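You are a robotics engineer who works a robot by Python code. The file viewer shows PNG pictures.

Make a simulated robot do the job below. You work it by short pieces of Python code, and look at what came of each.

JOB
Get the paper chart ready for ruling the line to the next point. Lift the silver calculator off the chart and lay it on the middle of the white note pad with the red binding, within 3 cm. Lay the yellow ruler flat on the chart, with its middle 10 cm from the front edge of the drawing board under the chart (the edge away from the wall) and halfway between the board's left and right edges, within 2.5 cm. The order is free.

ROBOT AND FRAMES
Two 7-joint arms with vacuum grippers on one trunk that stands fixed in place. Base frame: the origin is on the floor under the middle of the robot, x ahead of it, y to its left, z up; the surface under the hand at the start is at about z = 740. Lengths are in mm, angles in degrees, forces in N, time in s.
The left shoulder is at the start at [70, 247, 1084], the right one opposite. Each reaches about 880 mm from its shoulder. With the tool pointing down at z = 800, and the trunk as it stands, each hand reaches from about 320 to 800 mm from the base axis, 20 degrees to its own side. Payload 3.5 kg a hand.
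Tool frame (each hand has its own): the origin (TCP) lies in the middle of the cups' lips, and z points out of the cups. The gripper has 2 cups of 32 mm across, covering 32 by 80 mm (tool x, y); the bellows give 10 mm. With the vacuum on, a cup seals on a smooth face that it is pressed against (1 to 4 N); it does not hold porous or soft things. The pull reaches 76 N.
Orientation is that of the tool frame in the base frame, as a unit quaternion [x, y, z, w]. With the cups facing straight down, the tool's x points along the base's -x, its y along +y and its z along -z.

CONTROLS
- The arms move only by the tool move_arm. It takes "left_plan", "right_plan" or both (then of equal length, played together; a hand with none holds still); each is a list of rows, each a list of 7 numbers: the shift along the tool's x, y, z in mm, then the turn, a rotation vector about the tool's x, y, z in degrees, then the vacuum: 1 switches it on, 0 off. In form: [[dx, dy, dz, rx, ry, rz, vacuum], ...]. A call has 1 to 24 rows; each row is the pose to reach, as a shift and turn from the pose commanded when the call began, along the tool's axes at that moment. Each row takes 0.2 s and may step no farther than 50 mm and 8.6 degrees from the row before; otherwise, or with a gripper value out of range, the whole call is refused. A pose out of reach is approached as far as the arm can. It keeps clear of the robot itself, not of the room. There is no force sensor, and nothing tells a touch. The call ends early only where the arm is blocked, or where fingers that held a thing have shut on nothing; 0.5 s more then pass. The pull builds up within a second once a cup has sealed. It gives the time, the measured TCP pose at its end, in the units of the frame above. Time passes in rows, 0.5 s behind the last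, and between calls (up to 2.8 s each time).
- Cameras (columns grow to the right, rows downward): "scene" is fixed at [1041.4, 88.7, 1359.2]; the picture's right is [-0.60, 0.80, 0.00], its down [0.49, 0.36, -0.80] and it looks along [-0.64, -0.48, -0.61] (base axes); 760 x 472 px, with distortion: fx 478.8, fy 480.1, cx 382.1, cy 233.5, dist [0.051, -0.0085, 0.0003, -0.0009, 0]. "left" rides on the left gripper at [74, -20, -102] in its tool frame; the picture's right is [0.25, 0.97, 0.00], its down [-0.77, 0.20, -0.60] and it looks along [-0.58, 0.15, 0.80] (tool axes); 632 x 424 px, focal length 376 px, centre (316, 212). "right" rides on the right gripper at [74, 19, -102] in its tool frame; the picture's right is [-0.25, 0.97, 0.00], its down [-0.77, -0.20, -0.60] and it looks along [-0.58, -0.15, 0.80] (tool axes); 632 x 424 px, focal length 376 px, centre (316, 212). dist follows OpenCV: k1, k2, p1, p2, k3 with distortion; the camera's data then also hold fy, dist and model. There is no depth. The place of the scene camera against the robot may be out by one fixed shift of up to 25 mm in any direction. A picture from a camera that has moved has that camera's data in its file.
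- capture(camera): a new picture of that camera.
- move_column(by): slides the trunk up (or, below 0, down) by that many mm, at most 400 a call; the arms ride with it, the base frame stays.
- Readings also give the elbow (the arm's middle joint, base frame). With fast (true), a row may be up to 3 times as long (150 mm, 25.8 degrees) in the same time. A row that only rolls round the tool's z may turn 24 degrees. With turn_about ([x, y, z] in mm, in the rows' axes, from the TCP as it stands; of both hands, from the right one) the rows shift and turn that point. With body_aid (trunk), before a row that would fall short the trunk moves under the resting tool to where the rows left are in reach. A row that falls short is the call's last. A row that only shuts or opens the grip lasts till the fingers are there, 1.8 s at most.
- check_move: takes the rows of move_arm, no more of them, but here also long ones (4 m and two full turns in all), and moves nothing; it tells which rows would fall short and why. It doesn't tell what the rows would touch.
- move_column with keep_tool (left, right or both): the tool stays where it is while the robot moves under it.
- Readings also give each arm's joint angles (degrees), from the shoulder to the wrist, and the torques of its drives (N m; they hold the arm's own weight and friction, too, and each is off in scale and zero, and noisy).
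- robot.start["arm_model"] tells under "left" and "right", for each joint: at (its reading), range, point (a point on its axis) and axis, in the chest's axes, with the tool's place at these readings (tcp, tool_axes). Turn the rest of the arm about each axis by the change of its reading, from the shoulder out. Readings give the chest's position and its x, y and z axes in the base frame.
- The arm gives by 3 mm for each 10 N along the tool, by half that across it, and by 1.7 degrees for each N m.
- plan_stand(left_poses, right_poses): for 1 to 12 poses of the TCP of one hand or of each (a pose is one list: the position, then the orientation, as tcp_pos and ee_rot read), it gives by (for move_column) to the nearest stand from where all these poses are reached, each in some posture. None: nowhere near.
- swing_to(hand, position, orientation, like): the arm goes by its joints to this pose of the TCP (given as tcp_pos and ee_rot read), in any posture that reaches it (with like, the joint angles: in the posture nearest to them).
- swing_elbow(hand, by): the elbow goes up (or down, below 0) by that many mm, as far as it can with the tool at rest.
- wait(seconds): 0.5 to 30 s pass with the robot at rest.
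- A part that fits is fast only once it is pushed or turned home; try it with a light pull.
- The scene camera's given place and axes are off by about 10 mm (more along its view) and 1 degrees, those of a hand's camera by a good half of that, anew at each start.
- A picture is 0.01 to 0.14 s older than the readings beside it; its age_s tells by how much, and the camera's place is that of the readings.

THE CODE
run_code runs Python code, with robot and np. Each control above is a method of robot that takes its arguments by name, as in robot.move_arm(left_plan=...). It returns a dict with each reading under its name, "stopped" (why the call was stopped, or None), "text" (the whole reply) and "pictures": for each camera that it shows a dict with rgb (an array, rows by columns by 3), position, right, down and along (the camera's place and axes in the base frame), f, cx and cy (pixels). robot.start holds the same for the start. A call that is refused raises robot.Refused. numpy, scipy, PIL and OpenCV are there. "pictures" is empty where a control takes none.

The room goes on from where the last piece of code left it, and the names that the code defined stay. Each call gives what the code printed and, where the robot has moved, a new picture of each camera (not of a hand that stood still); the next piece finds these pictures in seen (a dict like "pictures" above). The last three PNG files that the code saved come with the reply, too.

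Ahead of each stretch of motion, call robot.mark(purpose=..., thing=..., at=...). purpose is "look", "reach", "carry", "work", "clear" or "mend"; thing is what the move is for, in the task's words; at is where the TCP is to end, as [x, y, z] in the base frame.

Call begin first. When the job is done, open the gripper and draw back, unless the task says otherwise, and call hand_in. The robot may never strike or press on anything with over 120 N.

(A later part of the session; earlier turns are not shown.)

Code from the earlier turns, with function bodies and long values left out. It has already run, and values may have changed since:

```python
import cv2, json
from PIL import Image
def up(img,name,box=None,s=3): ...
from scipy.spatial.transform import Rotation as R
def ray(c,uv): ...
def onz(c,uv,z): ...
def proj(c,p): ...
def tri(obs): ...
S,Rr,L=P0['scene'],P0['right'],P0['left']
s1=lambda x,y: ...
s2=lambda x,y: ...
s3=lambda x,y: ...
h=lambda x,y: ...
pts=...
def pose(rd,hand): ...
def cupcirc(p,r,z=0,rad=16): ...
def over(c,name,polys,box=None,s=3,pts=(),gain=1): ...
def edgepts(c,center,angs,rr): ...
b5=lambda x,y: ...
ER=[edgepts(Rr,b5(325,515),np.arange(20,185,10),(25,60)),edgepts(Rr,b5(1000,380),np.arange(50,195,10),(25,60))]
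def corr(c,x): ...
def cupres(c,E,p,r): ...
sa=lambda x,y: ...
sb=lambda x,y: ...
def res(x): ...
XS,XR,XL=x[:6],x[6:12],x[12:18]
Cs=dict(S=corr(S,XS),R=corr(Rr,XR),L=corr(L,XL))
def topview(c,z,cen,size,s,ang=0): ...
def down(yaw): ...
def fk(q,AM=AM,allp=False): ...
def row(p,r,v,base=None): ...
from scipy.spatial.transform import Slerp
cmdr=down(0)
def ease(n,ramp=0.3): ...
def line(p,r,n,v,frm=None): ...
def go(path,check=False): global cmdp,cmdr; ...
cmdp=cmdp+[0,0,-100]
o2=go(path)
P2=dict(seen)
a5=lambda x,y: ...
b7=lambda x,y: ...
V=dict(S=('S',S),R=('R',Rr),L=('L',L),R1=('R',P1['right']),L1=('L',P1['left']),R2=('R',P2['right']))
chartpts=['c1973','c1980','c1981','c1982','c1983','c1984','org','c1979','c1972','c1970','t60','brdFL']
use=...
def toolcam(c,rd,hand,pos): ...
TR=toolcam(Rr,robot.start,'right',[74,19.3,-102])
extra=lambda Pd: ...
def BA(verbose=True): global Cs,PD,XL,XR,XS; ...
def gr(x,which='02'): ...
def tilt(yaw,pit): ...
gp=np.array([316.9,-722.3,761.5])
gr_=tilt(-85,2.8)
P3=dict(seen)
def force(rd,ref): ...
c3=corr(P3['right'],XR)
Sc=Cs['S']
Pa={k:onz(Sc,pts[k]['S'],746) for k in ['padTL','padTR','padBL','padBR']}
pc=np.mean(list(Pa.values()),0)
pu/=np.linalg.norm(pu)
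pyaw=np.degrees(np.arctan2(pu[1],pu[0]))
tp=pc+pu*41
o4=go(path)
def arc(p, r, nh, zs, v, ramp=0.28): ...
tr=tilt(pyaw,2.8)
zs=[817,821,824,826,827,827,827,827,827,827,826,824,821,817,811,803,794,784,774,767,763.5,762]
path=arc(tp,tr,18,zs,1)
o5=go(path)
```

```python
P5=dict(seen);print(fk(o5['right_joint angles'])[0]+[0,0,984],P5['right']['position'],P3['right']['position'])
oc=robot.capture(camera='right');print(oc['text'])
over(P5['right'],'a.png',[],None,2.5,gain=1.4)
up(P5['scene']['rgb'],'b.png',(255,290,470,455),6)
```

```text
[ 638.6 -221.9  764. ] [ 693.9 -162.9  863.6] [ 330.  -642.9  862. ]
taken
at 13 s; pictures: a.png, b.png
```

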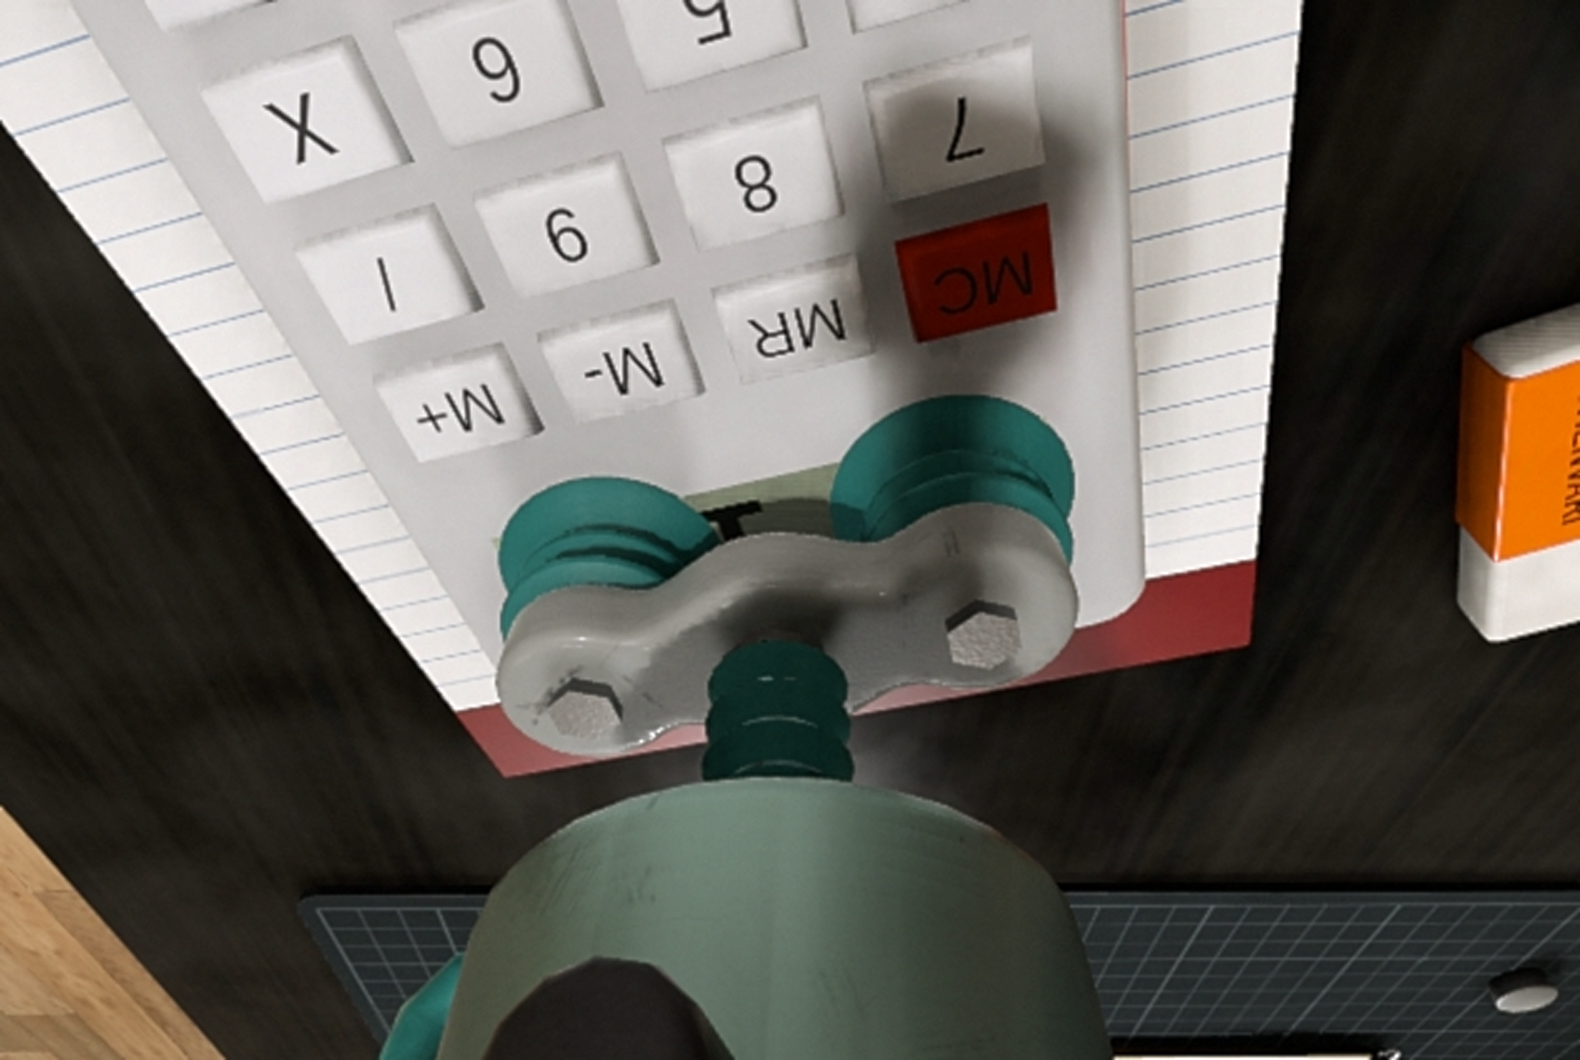

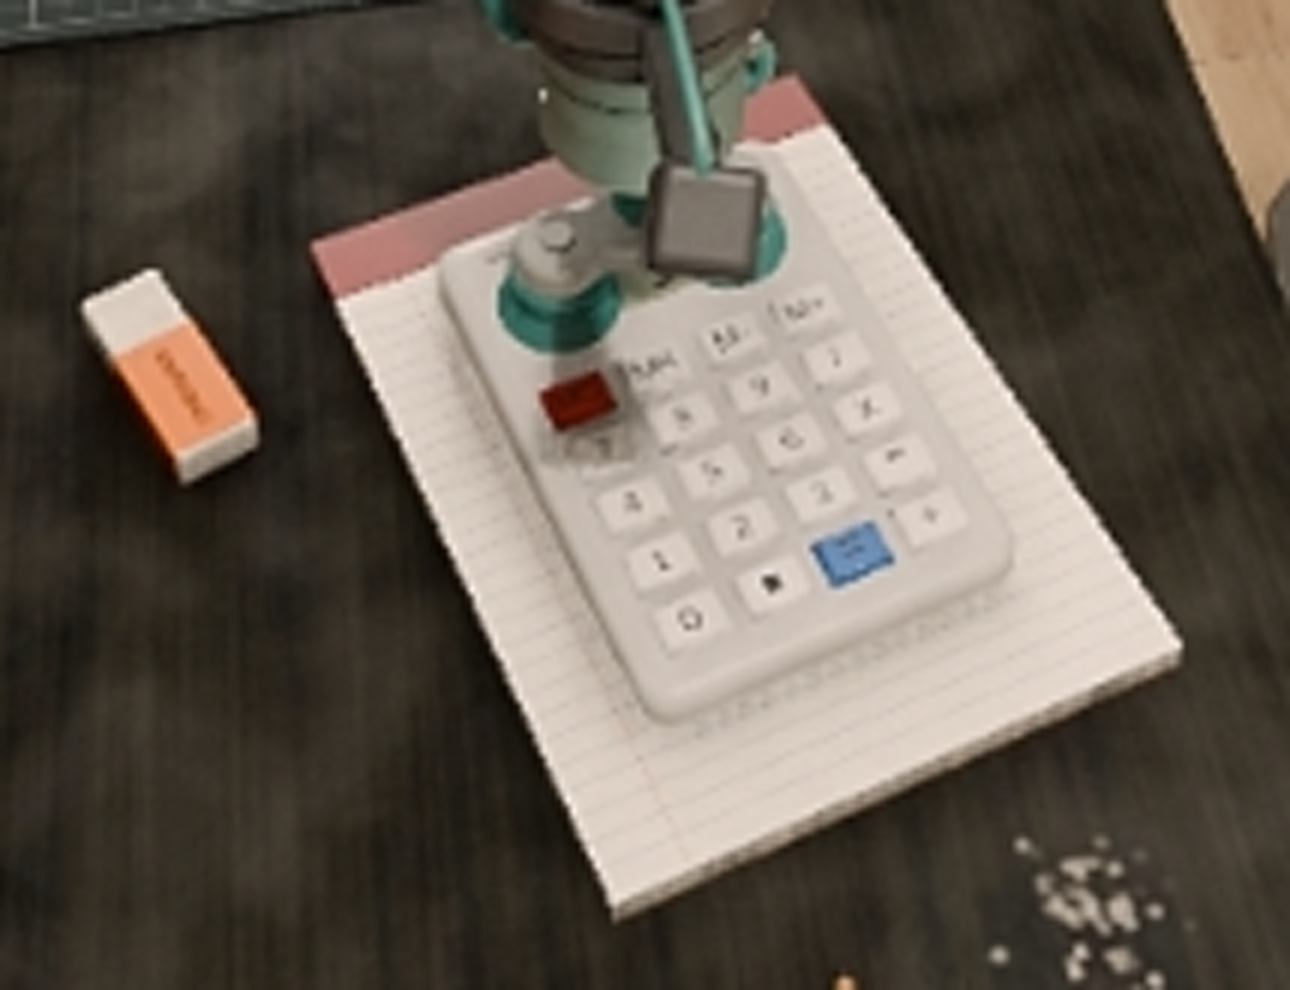

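```python
np.set_printoptions(precision=2)
print(oc['pictures']['right']['position'])
V['R3']=('R',P3['right']);V['R5']=('R',P5['right'])
for k,uv in dict(padTL=(1250,645),padWL=(1255,559),padTR=(505,778),padWR=(455,712)).items():pts[k]['R5']=h(*uv)
for k,uv in dict(k8=(754,187),k9=(565,239),red=(985,285)).items():pts[k]['R3']=h(*uv)
def holes(c,box):
    im=c['rgb'].astype(float);m=((im[...,0]-im[...,2])/(im[...,0]+1)>0.27).astype(np.uint8)
    n,lab,st,cen=cv2.connectedComponentsWithStats(m)
    return sorted([tuple(cen[i]+.5) for i in range(1,n) if 20<st[i,4]<160 and box[0]<cen[i][0]<box[2] and box[1]<cen[i][1]<box[3]])
H2=holes(P2['right'],(3,40,232,190));H3=holes(P3['right'],(3,170,190,270))
for i,u in enumerate(H3):
    p=onz(c3,u,748.5);d=[np.linalg.norm(onz(Cs['R2'],v,748.5)-p) for v in H2];j=np.argmin(d)
    print(i,round(d[j],1),tri([(c3,u),(Cs['R2'],H2[j])]))
    if i%2==0 and d[j]<3:
        k='h%d'%i;pts[k]=dict(R3=u,R2=H2[j]);use.append(k);chartpts.append(k)
pts['g2']=dict(R2=a5(1408,105),R3=h(1217,181));use.append('g2');chartpts.append('g2')
pts['q8']=dict(S=s3(679,417),R5=h(755,183));pts['qX']=dict(S=s3(866,407),R5=h(301,130));pts['q6']=dict(S=s3(790,441),R5=h(497,69));use+=['q8','qX','q6']
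BA()
```

```text
[ 693.9 -162.9  863.6]
0 1.2 (array([ 204.1 , -704.83,  746.74]), [0.4, 0.4])
1 1.3 (array([ 210.1 , -710.96,  746.6 ]), [0.4, 0.4])
2 1.3 (array([ 216.05, -716.96,  746.55]), [0.4, 0.4])
3 1.3 (array([ 222.23, -722.92,  746.69]), [0.4, 0.4])
4 1.2 (array([ 228.44, -728.84,  746.91]), [0.4, 0.4])
5 1.2 (array([ 234.52, -734.9 ,  746.94]), [0.4, 0.4])
6 9.3 (array([ 241.13, -734.22,  752.71]), [4.6, 4.6])
7 17.7 (array([ 251.17, -729.3 ,  764.72]), [8.3, 8.3])
8 26.0 (array([ 261.81, -722.36,  778.77]), [11.3, 11.3])
46.030032586614546 360 4.65959522398407
[[13.66  6.51  4.18  0.22  0.87  0.9 ]
 [ 0.99 -0.99 -3.67 -0.36  0.27  0.29]
 [-1.89  8.26 -8.47  0.67  0.01  0.3 ]
 [ 0.36  0.2   0.32  0.01  0.    0.02]
 [-0.06 -0.16 -0.15  0.02 -0.01  0.01]
 [ 0.13 -0.5  -1.22 -0.02  0.05 -0.01]
 [ 0.    0.   -0.    0.    0.    0.  ]
 [ 0.04 -0.14  0.5  -0.01  0.06 -0.02]
 [ 0.17  0.58 -1.01 -0.01 -0.06  0.02]
 [ 0.26 -0.27  0.41  0.02  0.01 -0.01]]
padTL [ 672.52 -313.99  747.43] [0.86 0.94 1.23]
padTR [ 541.57 -242.95  747.01] [1.04 0.79 1.16]
padWL [ 683.01 -293.93  748.02] [0.85 0.92 1.25]
padWR [ 553.08 -223.11  747.7 ] [1.05 0.77 1.15]
padBL [ 773.16 -128.41  747.71] [1.54 1.14 1.34]
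matFL [ 457.46 -238.37  741.89] [1.26 1.04 1.52]
rulRF [ 484.77 -768.53  745.26] [1.26 1.83 1.7 ]
rulRB [ 508.7  -793.64  745.21] [1.37 1.92 1.73]
red [ 347.1  -690.32  766.63] [0.56 0.89 1.39]
blue [ 297.5  -627.44  761.75] [0.72 2.15 2.94]
pencil [753.83 -80.56 742.21] [1.59 1.16 1.96]
k8 [ 323.64 -675.12  766.2 ] [0.52 0.81 1.32]
k9 [ 302.38 -677.01  766.41] [0.54 0.79 1.2 ]
k7 [ 343.81 -676.61  764.75] [0.58 0.87 2.13]
kMR [ 325.54 -691.97  767.67] [0.54 0.88 1.45]
d1 [ 354.07 -710.43  766.38] [0.61 1.07 1.75]
d2 [ 356.12 -730.5   765.51] [0.66 1.32 1.95]
kdot [ 318.9  -623.59  764.42] [0.82 1.87 2.18]
k0 [ 340.03 -620.5   765.76] [0.88 1.68 2.01]
k1 [ 341.59 -634.5   769.83] [2.13 4.88 4.45]
c1973 [ 331.82 -473.53  749.99] [0.57 0.57 1.14]
c1980 [ 417.92 -618.56  749.98] [0.77 0.86 1.14]
c1981 [ 431.02 -613.37  749.94] [0.8  0.85 1.15]
c1982 [ 420.75 -590.16  749.98] [0.76 0.78 1.14]
c1983 [ 409.18 -567.64  749.99] [0.73 0.72 1.14]
c1984 [ 395.48 -552.92  749.99] [0.69 0.69 1.14]
org [ 397.47 -357.34  749.98] [0.83 0.64 1.14]
c1979 [ 351.74 -544.47  749.98] [0.59 0.66 1.14]
c1972 [ 341.15 -453.96  749.99] [0.61 0.55 1.14]
c1970 [ 358.91 -427.5   749.99] [0.66 0.55 1.14]
t60 [ 292.12 -463.86  749.97] [0.59 0.58 1.14]
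brdFL [ 402.15 -311.71  749.97] [0.99 0.85 1.13]
h0 [ 206.73 -703.71  749.98] [1.07 0.86 1.14]
h2 [ 218.6  -715.53  749.96] [1.   0.9  1.14]
h4 [ 230.52 -727.39  749.98] [0.94 0.94 1.14]
g2 [ 378.52 -689.88  749.99] [0.65 0.81 1.14]
q8 [ 671.1  -186.14  766.03] [1.36 1.29 4.04]
qX [ 641.33 -150.75  765.18] [1.76 0.78 2.91]
q6 [ 659.91 -160.99  763.76] [1.44 0.79 3.22]
at 13 s; pictures: none, as the robot has not moved
```

```python
np.set_printoptions(precision=1)
lp=tp+[0,0,-2.5]
robot.mark(purpose='carry',thing='silver calculator',at=[float(a) for a in lp])
o6=go([(tp+[0,0,-2],tr,1),(lp,tr,1),(lp,tr,0)])
print(force(o6,o5))
```

```text
t: 14.1
left_tcp_pos: [455.3, -48.8, 881.8]
left_ee_rot: [0.0, 1.0, 0.0, 0.0]
left_joint angles: [135.6, -4.9, 61.4, 96.0, 51.9, -41.8, 13.6]
left_joint torques: [15.73, 5.54, 4.91, -3.9, -0.11, -0.03, -0.08]
left_elbow: [328.2, 189.9, 1226.9]
right_tcp_pos: [638.9, -222.8, 761.6]
right_ee_rot: [0.86, 0.51, -0.019, 0.012]
right_joint angles: [123.8, 0.5, 9.2, 77.8, 14.8, -46.7, 112.7]
right_joint torques: [20.41, -1.1, 0.79, -4.33, 0.06, -0.25, -0.18]
right_elbow: [383.8, -245.7, 1156.5]
right joints allow a turn about the tool's z of: [100.0, -220.0]
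trunk travel left (down, up): [-480.0, 360.0]
chest position: [-0.4, 0.0, 983.8]
chest axes: [[1.0, 0.0001, 0.0005], [-0.0001, 1.0, -0.0001], [-0.0005, 0.0001, 1.0]]
stopped None cmd [ 638.3 -222.3  759.5] rot err [ 0.2 -0.2  0.2]
(array([-2.7,  4.3, 79.3]), array([0.8]))
at 14 s; pictures: scene, right
```

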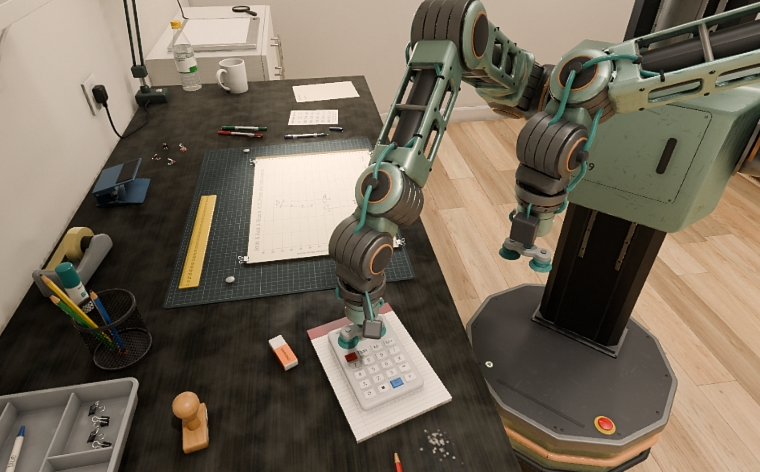

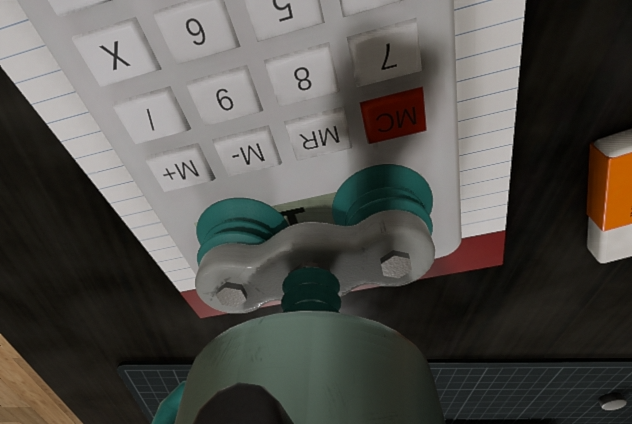

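```python
Sc=Cs['S']
Ru={k:onz(Sc,pts[k]['S'],745.2) for k in ['rulRF','rulRB','rulLF','rulLB']};rm=np.mean(list(Ru.values()),0)
ua=(Ru['rulLF']+Ru['rulLB']-Ru['rulRF']-Ru['rulRB']);ua/=np.linalg.norm(ua);ub=np.array([ua[1],-ua[0],0]);ryaw=np.degrees(np.arctan2(ub[1],ub[0]))
print(Ru,rm,ryaw)
print('cup',onz(Sc,(122,346),740),'tape',onz(Sc,(110,252),740),onz(Sc,(70,300),740))
rh=rm+[0,0,52];rr_=down(ryaw)
e=np.r_[0,0,ease(15,0.28)];zs=[768,788,806,818,825,828,829,829,829,828,826,823,819,814,808,802,rh[2]]
sl=Slerp([0,1],R.concatenate([cmdr,rr_]))
path=[(np.r_[(cmdp+(rh-cmdp)*s)[:2],z],sl(min(s,1)),0) for s,z in zip(e,zs)]
go(path+[(rm+[0,0,25],rr_,0),(rm+[0,0,-5],rr_,0)],True)
```

```text
{'rulRF': array([ 484.7, -768.9,  745.2]), 'rulRB': array([ 508.2, -794.5,  745.2]), 'rulLF': array([ 705.3, -547.8,  745.2]), 'rulLB': array([ 728.6, -573.6,  745.2])} [ 606.7 -671.2  745.2] -44.931274181446575
cup [ 859.2 -538.   740. ] tape [ 739.2 -778.   740. ] [ 852.5 -707.9  740. ]
max step 41.7756659180394 6.850458033161843
every row is in reach
at 14 s; pictures: scene
```

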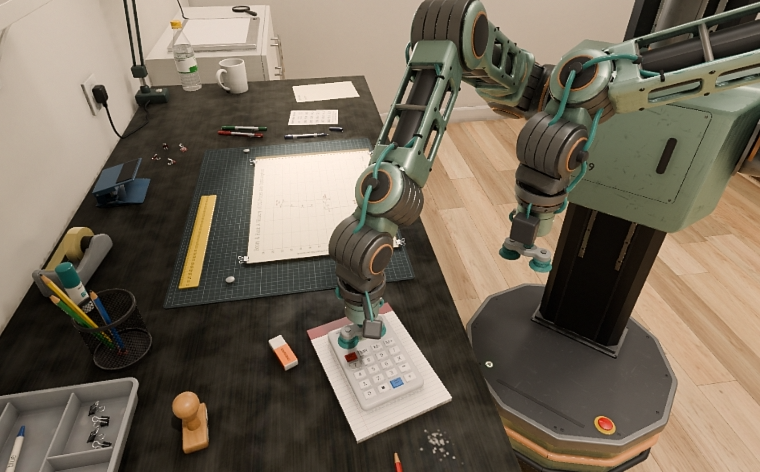

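```python
robot.mark(purpose='clear',thing='silver calculator',at=[float(a) for a in lp+[0,-3,36]])
o7=go([(lp+[0,0,9],tr,0),(lp+[0,0,25],tr,0),(lp+[0,-3,36],tr,0)])
print(force(o7,o6))
robot.mark(purpose='reach',thing='yellow ruler',at=[float(a) for a in rm])
path=arc(rh,rr_,15,[800,806,812,817,820,821,821,821,820,818,815,811,806,801,rh[2]],0)
o8=go(path)
```

```text
t: 15.0
left_tcp_pos: [456.7, -49.1, 880.7]
left_ee_rot: [0.0, 1.0, 0.0, 0.0]
left_joint angles: [135.6, -4.9, 61.4, 96.0, 51.9, -41.9, 13.6]
left_joint torques: [15.43, 6.03, 5.86, -4.37, -0.07, -0.14, -0.07]
left_elbow: [328.2, 189.9, 1226.9]
right_tcp_pos: [637.9, -225.4, 794.1]
right_ee_rot: [0.86, 0.509, -0.02, 0.011]
right_joint angles: [127.5, 0.8, 9.2, 78.5, 15.5, -49.8, 112.1]
right_joint torques: [22.47, -0.3, 0.56, -5.54, 0.17, -0.19, -0.25]
right_elbow: [373.9, -247.1, 1177.1]
right joints allow a turn about the tool's z of: [100.0, -230.0]
trunk travel left (down, up): [-480.0, 360.0]
chest position: [-0.1, -1.0, 984.4]
chest axes: [[1.0, 0.0, -0.0002], [0.0, 1.0, 0.0001], [0.0002, -0.0001, 1.0]]
stopped None cmd [ 638.3 -225.3  795.5] rot err [ 0.2 -0.   0.1]
(array([ 0.7, -1.1,  3.5]), array([0.2]))
t: 18.5
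left_tcp_pos: [456.8, -49.1, 880.6]
left_ee_rot: [0.0, 1.0, 0.0, 0.0]
left_joint angles: [135.6, -4.9, 61.4, 96.0, 51.9, -41.9, 13.6]
left_joint torques: [15.45, 5.66, 5.39, -4.21, -0.1, -0.18, -0.12]
left_elbow: [328.2, 189.9, 1226.9]
right_tcp_pos: [606.0, -671.7, 796.7]
right_ee_rot: [0.381, 0.925, 0.001, -0.003]
right_joint angles: [105.2, 38.6, -13.5, 23.7, -18.2, -77.8, 22.2]
right_joint torques: [21.19, -4.53, -0.26, -6.35, 0.13, -0.15, -0.23]
right_elbow: [342.0, -473.7, 1026.1]
right joints allow a turn about the tool's z of: [190.0, -200.0]
trunk travel left (down, up): [-480.0, 360.0]
chest position: [-0.2, -1.0, 984.0]
chest axes: [[1.0, 0.0, -0.0001], [0.0, 1.0, 0.0001], [0.0001, -0.0001, 1.0]]
stopped None cmd [ 606.7 -671.2  797.2] rot err [0.2 0.3 0.2]
at 18 s; pictures: scene, right
```

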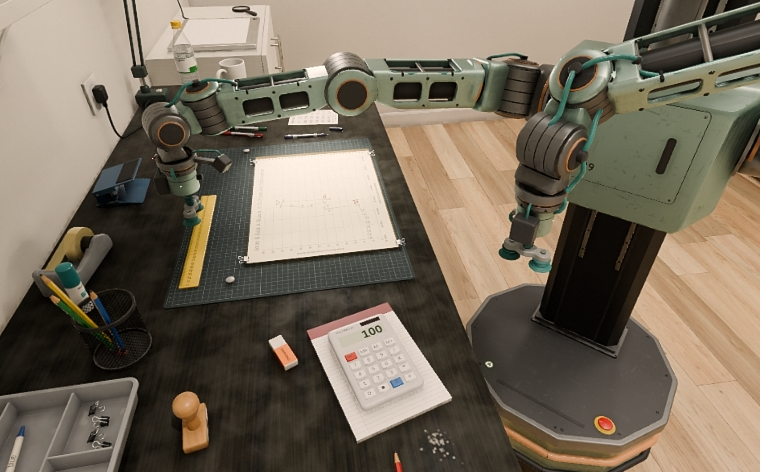

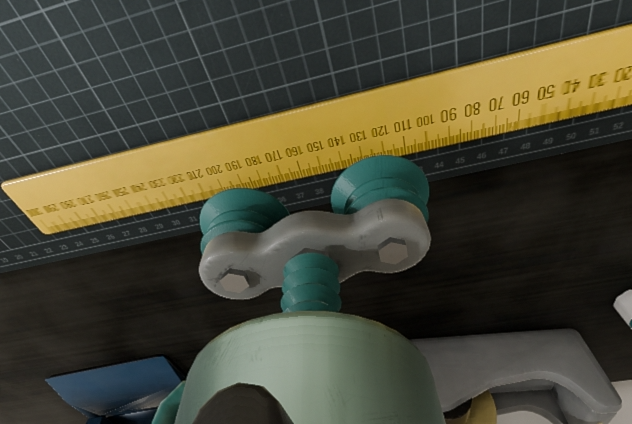

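```python
P8=dict(seen);c8=corr(P8['right'],XR);print(P8['right']['position'],fk(o8['right_joint angles'])[0]+[0,0,984])
p,r=pose(o8,'right');print(r.inv().apply(P8['right']['position']-p))
im=topview(c8,745.2,rm,(330,100),5,ryaw).copy()
for sx in(-24,24):cv2.circle(im,(825+sx*5,250),80,(255,0,255),1,cv2.LINE_AA)
cv2.drawMarker(im,(825,250),(255,0,0),cv2.MARKER_CROSS,20,1)
for k in range(-150,151,10):cv2.line(im,(825+k*5,140),(825+k*5,155),(255,0,0),1)
Image.fromarray(im).save('a.png')
t=topview(c8,745.2,rm,(330,100),5,ryaw).astype(float);m=(t[...,0]-t[...,2])>50
for j in(100,200,300,400,1100,1200,1300,1400):
    i=np.where(m[:,j])[0];print((j-825)/5,(250-i.min())/5,(250-i.max()-1)/5)
up(P8['right']['rgb'],'b.png',None,2.5)
```

```text
[ 570.1 -605.9  900.7] [ 607.  -671.4  798.3]
[  72.5   21.4 -103.6]
Traceback (most recent call last):
  File "code25", line 11, in <module>
    i=np.where(m[:,j])[0];print((j-825)/5,(250-i.min())/5,(250-i.max()-1)/5)
                                               ~~~~~^^
ValueError: zero-size array to reduction operation minimum which has no identity
at 18 s; pictures: a.png
```

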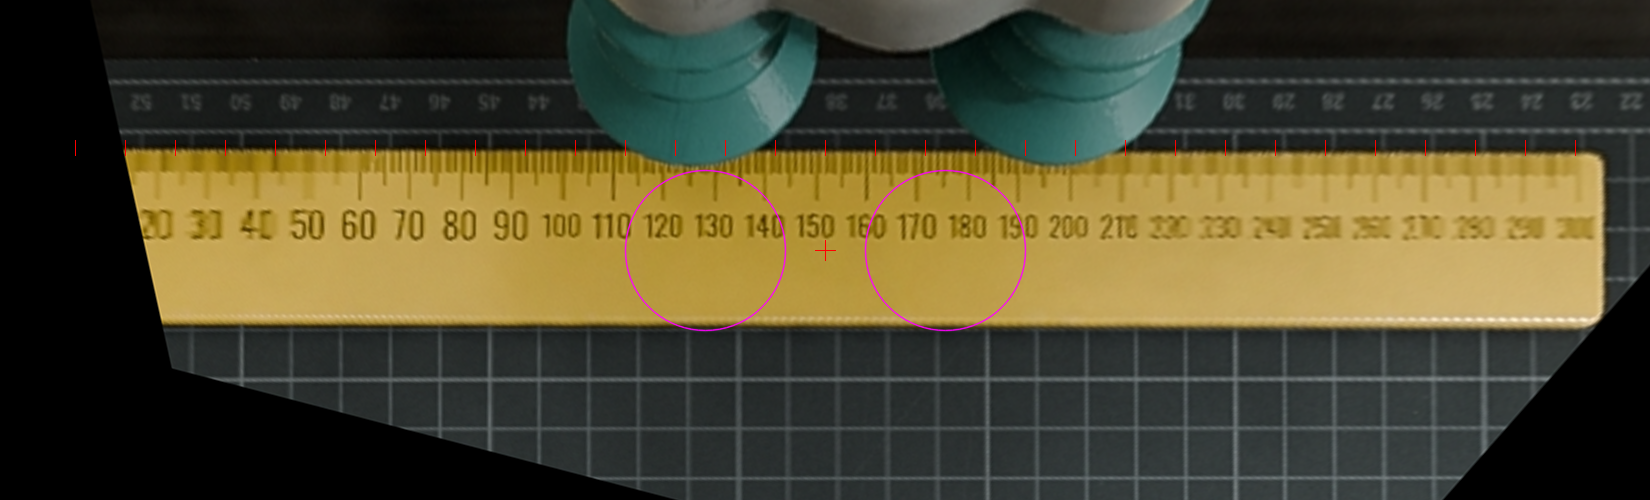

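```python
def camat(c,p,r):
    t=corr(TR,XR);d=dict(c)
    for k in('right','down','along'):d[k]=r.apply(t[k])
    d['position']=p+r.apply(t['position']);return d
print(cupres(corr(TR,XR),ER,np.zeros(3),R.identity()))
c8t=camat(P8['right'],cmdp,pose(o8,'right')[1])
m60=proj(c8,rm+ua*(825-360)/5+ub*(250-185)/5);m200=proj(c8,rm+ua*(825-1071)/5+ub*(250-185)/5)
for z in(744,745,746,747,748): print(z,np.linalg.norm(onz(c8t,m60,z)-onz(c8t,m200,z)))
im=topview(c8t,746,rm,(140,70),11,ryaw).copy()
for sx in(-24,24):cv2.circle(im,(770+sx*11,385),176,(255,0,255),1,cv2.LINE_AA)
cv2.drawMarker(im,(770,385),(255,0,0),cv2.MARKER_CROSS,20,1)
for k in range(-60,61,10):cv2.line(im,(770+k*11,170),(770+k*11,200),(255,0,0),1)
Image.fromarray(im).save('a.png')
```

```text
[ 0.3  0.2  0.2  0.1  0.1  0.  -0.  -0.  -0.  -0.1 -0.  -0.1 -0.1 -0.  -0.1 -0.   0.1  0.  -0.  -0.1 -0.   0.  -0.  -0.  -0.1 -0.   0.1 -0.   0.1
  0.1  0.2  0.2  0.4  0.4]
744 142.093869684014
745 141.19453434494636
746 140.29519900587874
747 139.3958636668111
748 138.49652832774342
at 18 s; pictures: a.png
```

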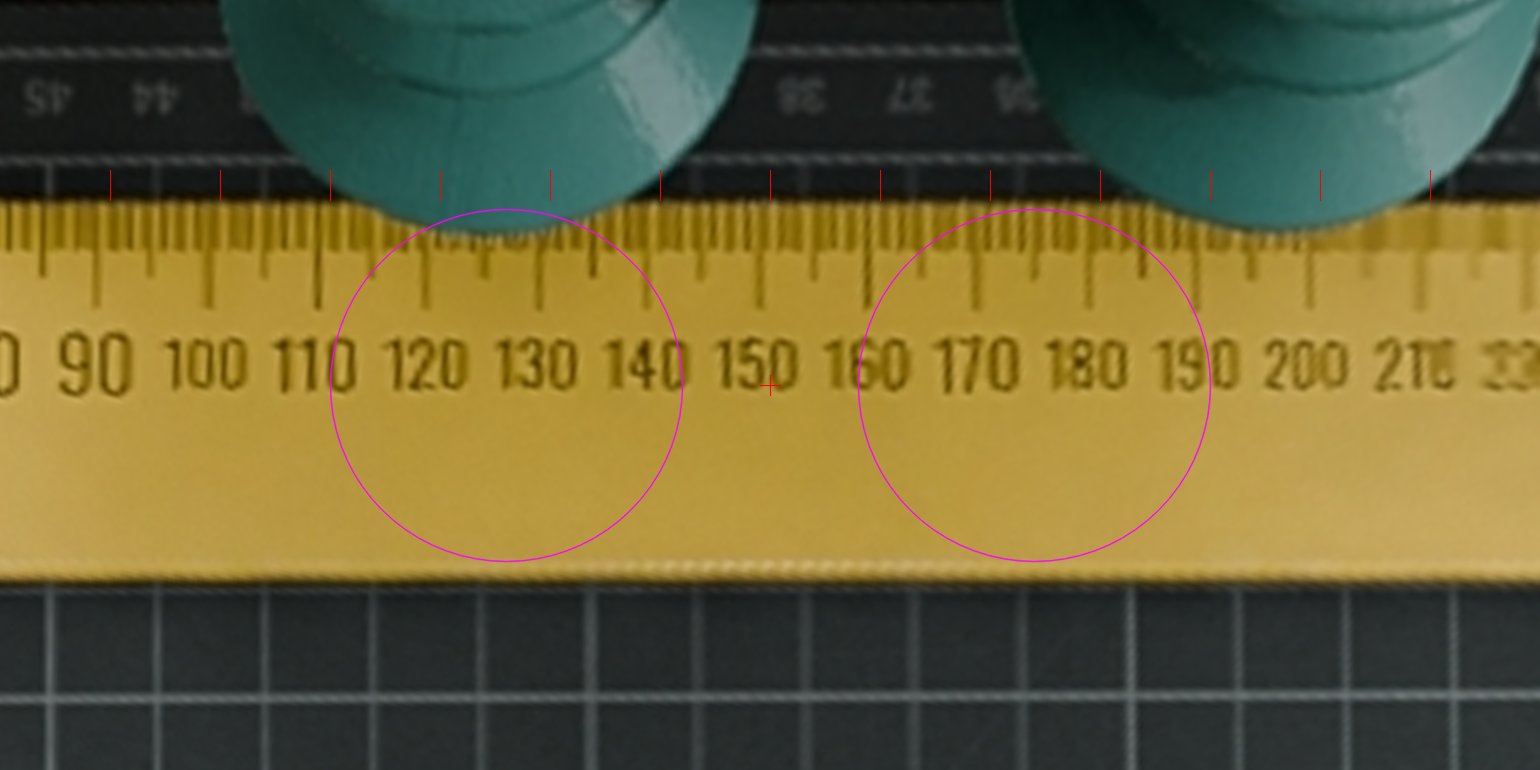

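```python
rg_=rm+ua*1.0;rg_[2]=742.3
robot.mark(purpose='reach',thing='yellow ruler',at=[float(a) for a in rg_])
path=[(rg_+[0,0,dz],rr_,v) for dz,v in((46,0),(28,0),(14,0),(6,0),(2,0),(0,1))]
o9=go(path);print(force(o9,o8))
```

```text
t: 20.2
left_tcp_pos: [456.5, -48.6, 880.7]
left_ee_rot: [0.0, 1.0, 0.0, 0.0]
left_joint angles: [135.6, -4.9, 61.4, 96.0, 51.9, -41.9, 13.6]
left_joint torques: [15.0, 5.32, 5.45, -3.71, -0.13, -0.24, -0.05]
left_elbow: [328.2, 189.9, 1226.9]
right_tcp_pos: [608.1, -670.8, 743.2]
right_ee_rot: [0.381, 0.924, -0.001, 0.001]
right_joint angles: [99.1, 38.8, -10.7, 23.4, -16.8, -73.0, 21.2]
right_joint torques: [-22.77, 1.72, -0.89, 16.54, 0.03, -0.28, -0.22]
right_elbow: [346.9, -473.2, 996.7]
right joints allow a turn about the tool's z of: [190.0, -200.0]
trunk travel left (down, up): [-480.0, 360.0]
chest position: [-0.4, -0.5, 984.1]
chest axes: [[1.0, 0.0, 0.0001], [0.0, 1.0, -0.0004], [-0.0001, 0.0004, 1.0]]
stopped None cmd [ 607.4 -670.5  742.3] rot err [-0.1 -0.1  0.1]
(array([  4.7,  -5.4, -81.8]), array([7.4]))
at 20 s; pictures: scene, right
```

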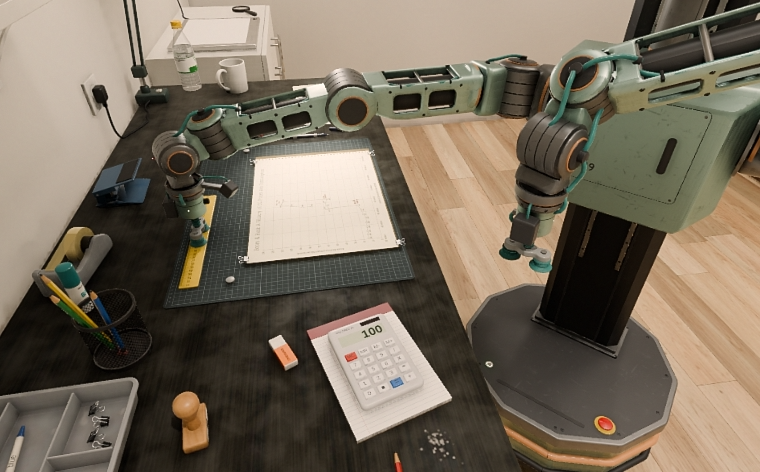

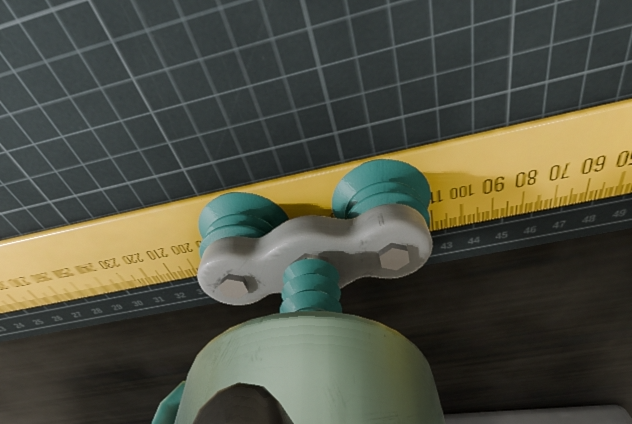

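```python
P9=dict(seen);zc=749.5
B={k:onz(Sc,pts[k]['S'],zc) for k in ['brdFL','brdFR','brdBL','brdBR']}
ab=lambda p:np.array([p@ua,p@ub])
print({k:ab(v) for k,v in B.items()})
print('front R1',[ab(onz(Cs['R1'],h(*u),zc)) for u in[(612,0),(1210,374)]],'left R1',[ab(onz(Cs['R1'],h(*u),zc)) for u in[(1281,413),(1075,608),(893,786)]])
print('right R3',[ab(onz(Cs['R3'],h(*u),zc)) for u in[(0,543),(490,722)]],'back',[ab(onz(Cs['R3'],h(*u),zc)) for u in[(1578,270),(1150,600)]])
aL=ab(onz(Cs['R1'],h(1075,608),zc))[0];aR=ab(onz(Cs['R3'],h(0,543),zc))[0];bF=ab(onz(Cs['R1'],h(612,0),zc))[1]
T=ua*(aL+aR)/2+ub*(bF+100);T[2]=749.0;print(T)
e=np.r_[0,0,ease(13,0.28),1,1,1,1]
zs=[747,760,775,786,793,797,799,799,799,798,796,792,786,779,770,761,754.5,751,749]
path=[(np.r_[(cmdp+(T-cmdp)*s)[:2],z],rr_,1) for s,z in zip(e,zs)]
go(path,True)
S9=dict(Sc);S9['rgb']=P9['scene']['rgb']
over(S9,'a.png',[[T+ua*a+ub*b for a,b in((155,17),(155,-17),(-155,-17),(-155,17))],[ua*a+ub*b+[0,0,zc] for a,b in((aL,bF),(aR,bF),(aR,bF+300),(aL,bF+300))]],(160,130,430,310),5)
```

```text
{'brdFL': array([ 63.5, 505.7]), 'brdFR': array([-367.6,  504. ]), 'brdBL': array([ 64. , 802.8]), 'brdBR': array([-365.8,  803.9])}
front R1 [array([-128.1,  505. ]), array([ 39.1, 505.9])] left R1 [array([ 64. , 504.9]), array([ 62.7, 585.9]), array([ 62.9, 686.9])]
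right R3 [array([-370.7,  642.3]), array([-369.1,  725. ])] back [array([-201.1,  804.7]), array([-274.6,  805.2])]
[ 319.5 -536.3  749. ]
max step 33.993587479570635 0.0
every row is in reach
at 20 s; pictures: scene, a.png
```

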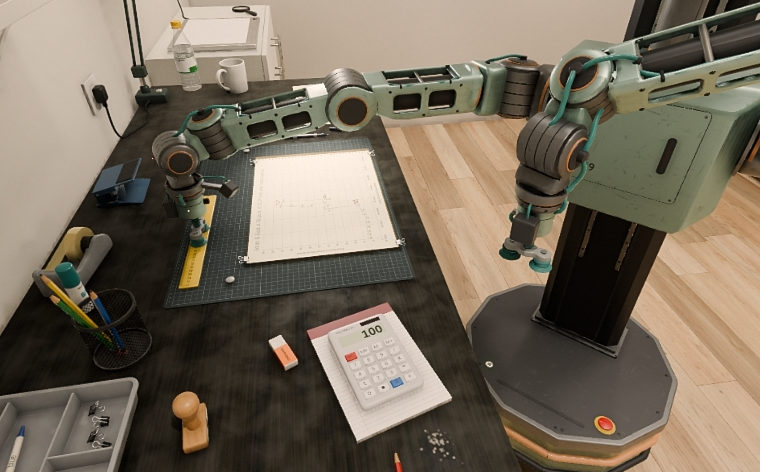

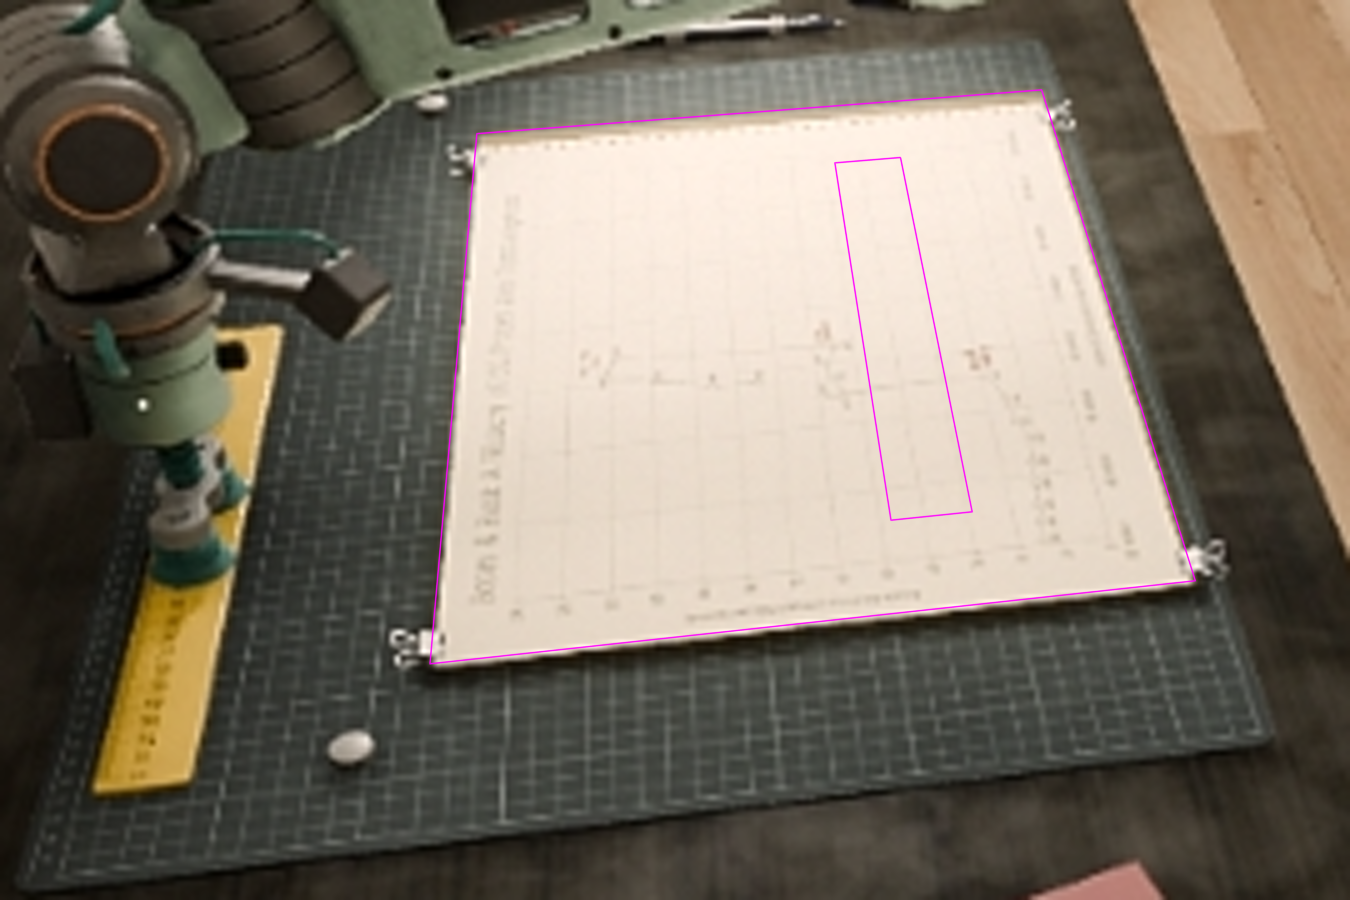

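```python
robot.mark(purpose='carry',thing='yellow ruler',at=[float(a) for a in T])
o10=go(path)
```

```text
t: 24.5
left_tcp_pos: [456.7, -48.7, 880.7]
left_ee_rot: [0.0, 1.0, 0.0, 0.0]
left_joint angles: [135.5, -4.9, 61.4, 96.0, 51.9, -41.8, 13.6]
left_joint torques: [14.99, 5.07, 4.96, -4.15, -0.07, -0.12, -0.13]
left_elbow: [328.9, 188.1, 1226.7]
right_tcp_pos: [320.2, -535.5, 748.6]
right_ee_rot: [0.382, 0.924, -0.001, 0.0]
right_joint angles: [134.5, 13.7, -57.2, 122.5, -32.1, -16.9, 3.0]
right_joint torques: [-5.84, 6.18, 6.96, 6.12, 0.13, -0.21, -0.16]
right_elbow: [324.1, -354.1, 1211.7]
right joints allow a turn about the tool's z of: [170.0, -180.0]
trunk travel left (down, up): [-480.0, 360.0]
chest position: [-0.2, -0.7, 984.8]
chest axes: [[1.0, 0.0, -0.0001], [0.0, 1.0, -0.0003], [0.0001, 0.0003, 1.0]]
stopped None cmd [ 319.5 -536.3  749. ] rot err [-0.1  0.   0. ]
at 24 s; pictures: scene, right
```

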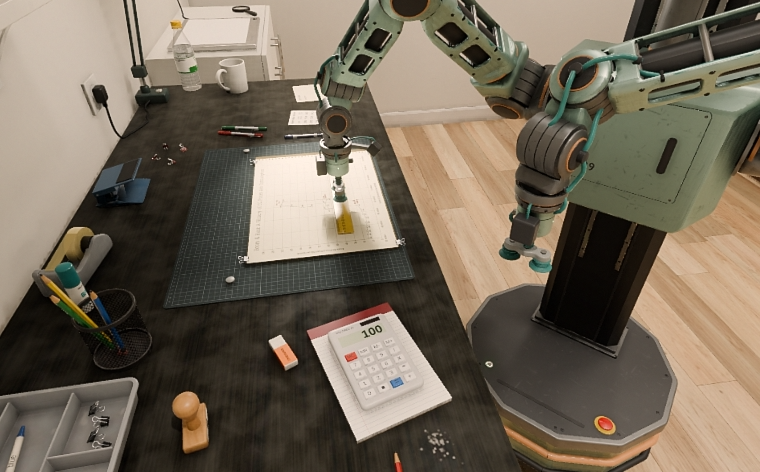

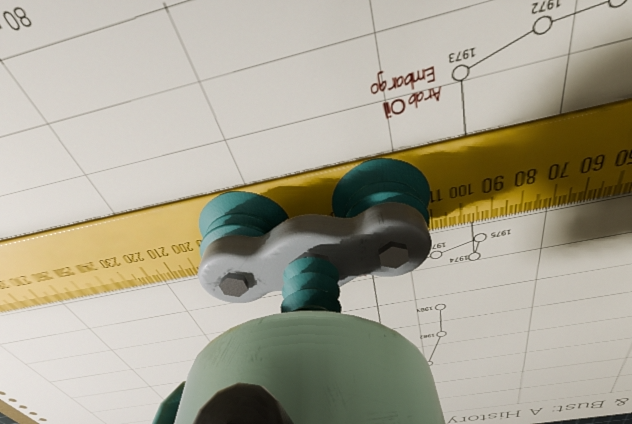

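```python
P10=dict(seen);c10=corr(P10['right'],XR)
for k,uv in dict(c1973=(460.7,72.8),c1972=(543,25),c1984=(440.5,307),c1983=(441.5,334)).items():
    print(k,tri([(c10,uv),(Cs['R1'],pts[k]['R1']),(Cs['R'],pts[k]['R'])]),PD[k])
for z in(746,748,750,752): print(z,np.linalg.norm(onz(c10,(460.7,72.8),z)-onz(c10,(441.5,334),z)),np.linalg.norm(PD['c1973']-PD['c1983']))
ims=[cv2.resize(P['right']['rgb'][120:320,300:560],None,fx=2.5,fy=2.5,interpolation=cv2.INTER_CUBIC) for P in(P8,P9,P10)]
Image.fromarray(np.hstack(ims)).save('a.png')
im=topview(c10,752,T,(240,120),6,ryaw).copy()
for k in range(-100,101,10):cv2.line(im,(720+k*6,240),(720+k*6,260),(255,0,0),1)
Image.fromarray(im).save('b.png')
```

```text
c1973 (array([ 331.8, -473.6,  750.4]), [0.4, 0.1, 0.3]) [ 331.8 -473.5  750. ]
c1972 (array([ 341.2, -454.1,  750.5]), [0.6, 0.2, 0.4]) [ 341.2 -454.   750. ]
c1984 (array([ 394.7, -552.2,  751.3]), [0.1, 0.0, 0.1]) [ 395.5 -552.9  750. ]
c1983 (array([ 408.3, -566.8,  751.4]), [0.1, 0.1, 0.0]) [ 409.2 -567.6  750. ]
746 126.86434289420653 121.8178799637389
748 124.53479623301702 121.8178799637389
750 122.20524957182751 121.8178799637389
752 119.875702910638 121.8178799637389
at 24 s; pictures: a.png, b.png
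```

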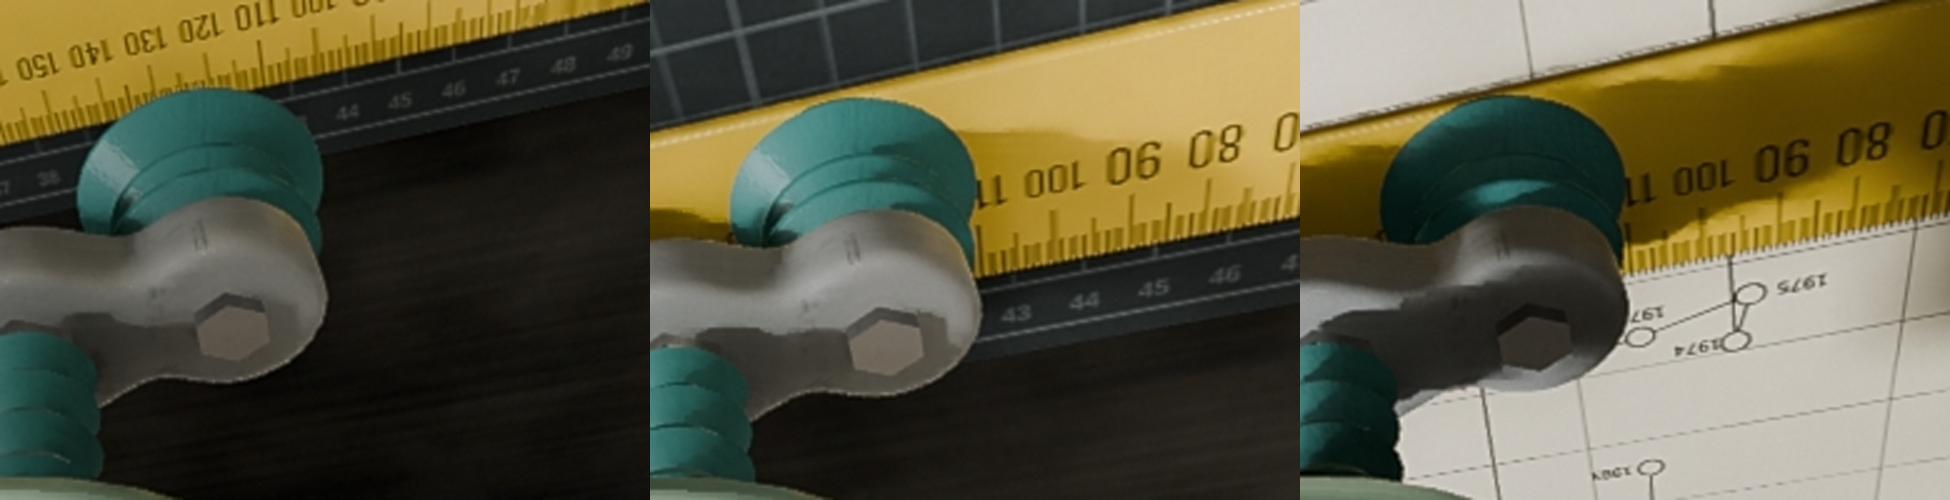

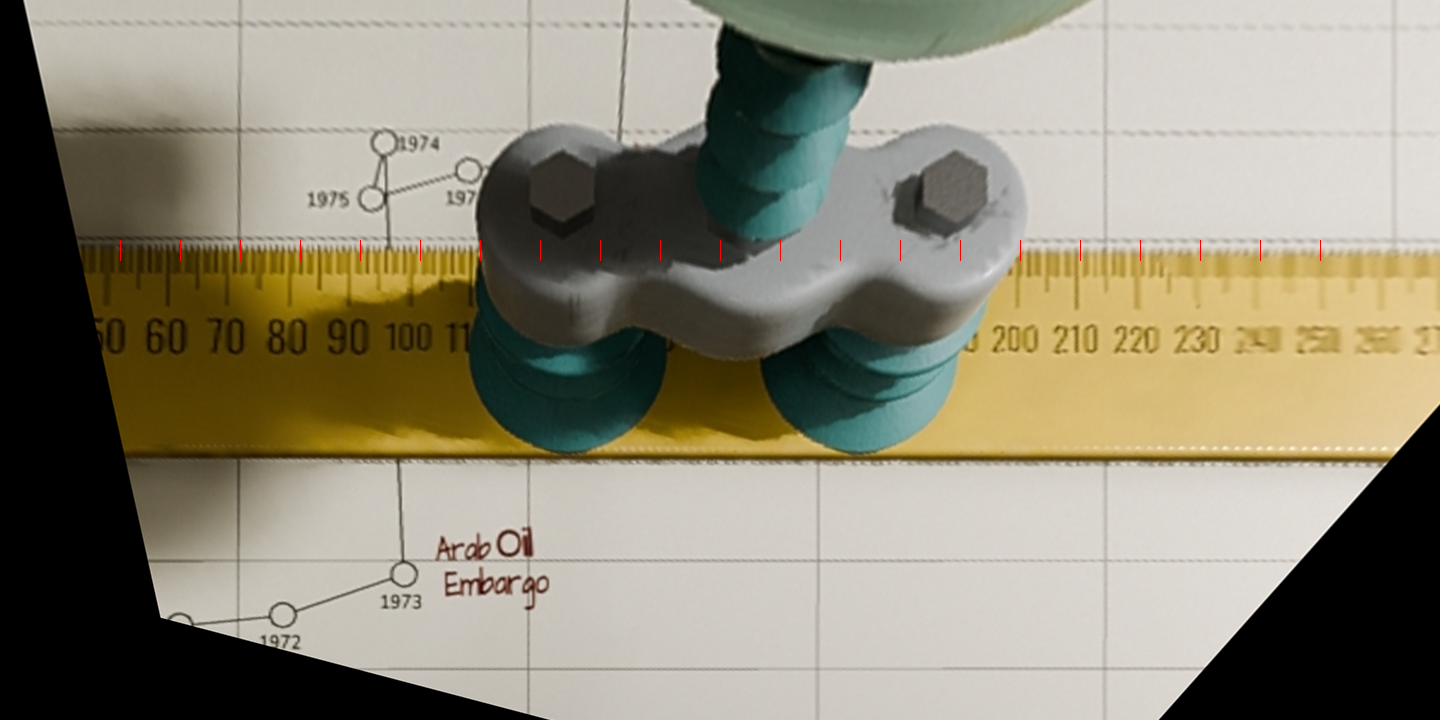

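```python
endp=T+[0,0,140]-ub*40
robot.mark(purpose='clear',thing='yellow ruler',at=[float(a) for a in endp])
o11=go([(T,rr_,0)]);f=force(o11,o10)[0];print(f)
if f[2]>50:
    o12=go([(T+[0,0,dz]-ub*b,rr_,0) for dz,b in((6,0),(22,0),(52,5),(88,17),(118,30),(135,38),(140,40))])
```

```text
t: 25.0
left_tcp_pos: [456.7, -49.1, 880.7]
left_ee_rot: [0.0, 1.0, 0.0, 0.0]
left_joint angles: [135.5, -4.9, 61.4, 96.0, 51.9, -41.8, 13.6]
left_joint torques: [15.26, 5.55, 4.97, -4.28, -0.18, -0.13, -0.04]
left_elbow: [328.9, 188.1, 1226.7]
right_tcp_pos: [320.3, -535.6, 748.7]
right_ee_rot: [0.382, 0.924, -0.001, 0.0]
right_joint angles: [134.5, 13.6, -57.2, 122.6, -32.1, -17.0, 3.0]
right_joint torques: [13.58, -7.64, -4.3, -1.99, 0.15, -0.09, -0.21]
right_elbow: [324.1, -353.3, 1213.1]
right joints allow a turn about the tool's z of: [170.0, -180.0]
trunk travel left (down, up): [-480.0, 360.0]
chest position: [-0.2, -1.1, 984.8]
chest axes: [[1.0, 0.0, -0.0001], [0.0, 1.0, 0.0002], [0.0001, -0.0002, 1.0]]
stopped None cmd [ 319.5 -536.3  749. ] rot err [-0.1  0.   0. ]
[-1.9  0.2 75.9]
t: 26.9
left_tcp_pos: [456.7, -49.2, 880.6]
left_ee_rot: [0.0, 1.0, 0.0, 0.0]
left_joint angles: [135.6, -4.9, 61.4, 96.0, 51.9, -41.9, 13.6]
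left_joint torques: [15.09, 5.66, 5.07, -4.14, -0.1, -0.11, -0.01]
left_elbow: [329.8, 191.5, 1225.2]
right_tcp_pos: [290.2, -509.9, 889.8]
right_ee_rot: [0.382, 0.924, -0.001, 0.0]
right_joint angles: [151.3, -1.5, -69.3, 128.4, -34.6, -36.5, 0.5]
right_joint torques: [9.68, -6.38, -3.56, -4.29, 0.03, -0.21, -0.19]
right_elbow: [250.7, -267.6, 1295.0]
right joints allow a turn about the tool's z of: [170.0, -170.0]
trunk travel left (down, up): [-480.0, 360.0]
chest position: [-0.2, -1.1, 984.3]
chest axes: [[1.0, 0.0, -0.0001], [0.0, 1.0, 0.0002], [0.0001, -0.0002, 1.0]]
stopped None cmd [ 291.2 -508.   889. ] rot err [-0.1  0.   0. ]
at 27 s; pictures: scene, right
```

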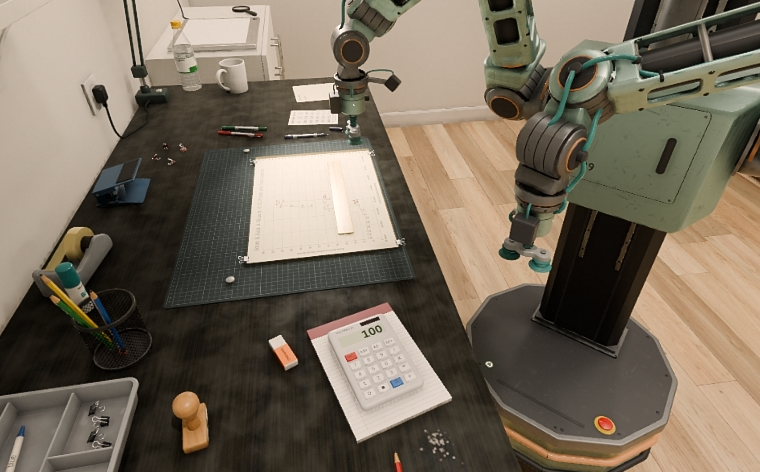

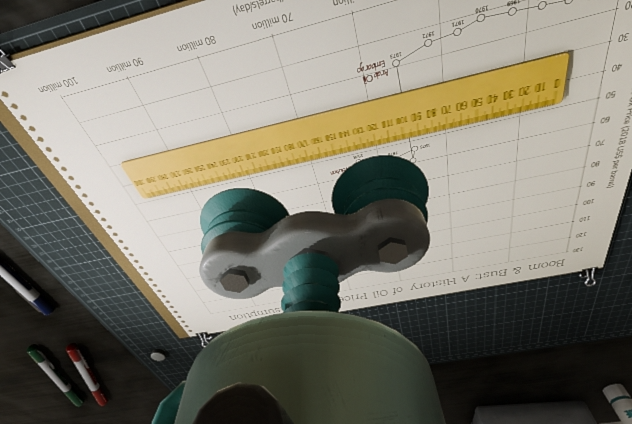

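```python
P12=dict(seen);c=corr(P12['right'],XR)
im=c['rgb'].astype(float);m=((im[...,0]-im[...,2])>75).astype(np.uint8)
m=cv2.morphologyEx(m,cv2.MORPH_CLOSE,np.ones((5,5),np.uint8))
cn=max(cv2.findContours(m,cv2.RETR_EXTERNAL,cv2.CHAIN_APPROX_NONE)[0],key=cv2.contourArea)[:,0]+.5
rect=cv2.minAreaRect(np.array([ab(onz(c,u,752.5)) for u in cn],np.float32));print(rect)
print('from front',rect[0][1]-ab(onz(c,(190,0),750))[1],rect[0][1]-bF,'to left',ab(onz(c,(615,225),750))[0]-rect[0][0],'to right',rect[0][0]-ab(onz(c,(0,123),750))[0])
S12=dict(Sc);S12['rgb']=P12['scene']['rgb']
cc=np.mean([onz(S12,s3(*u),z) for u,z in(((437,255),766),((775,148),766),((1015,560),759),((655,715),759))],0)
pc=np.mean([onz(Sc,pts[k]['S'],747.5) for k in ['padTL','padTR','padBL','padBR']],0);print('calc - pad',cc-pc)
Image.fromarray(topview(c,750,T+ub*50,(520,380),2.2,ryaw)).save('a.png')
d=np.abs(P12['scene']['rgb'].astype(int)-S['rgb'].astype(int)).clip(0,85).astype(np.uint8)*3;up(d,'b.png',None,1.6)
up(P12['scene']['rgb'],'c.png',(255,290,470,455),6)
```

```text
((-151.82528686523438, 605.0485229492188), (308.7785949707031, 33.358741760253906), 0.21741412580013275)
from front 100.52606062986621 100.09349635225351 to left 213.04284826290612 to right 219.08544375573206
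calc - pad [ 2.8  2.1 15. ]
at 27 s; pictures: a.png, b.png, c.png
```

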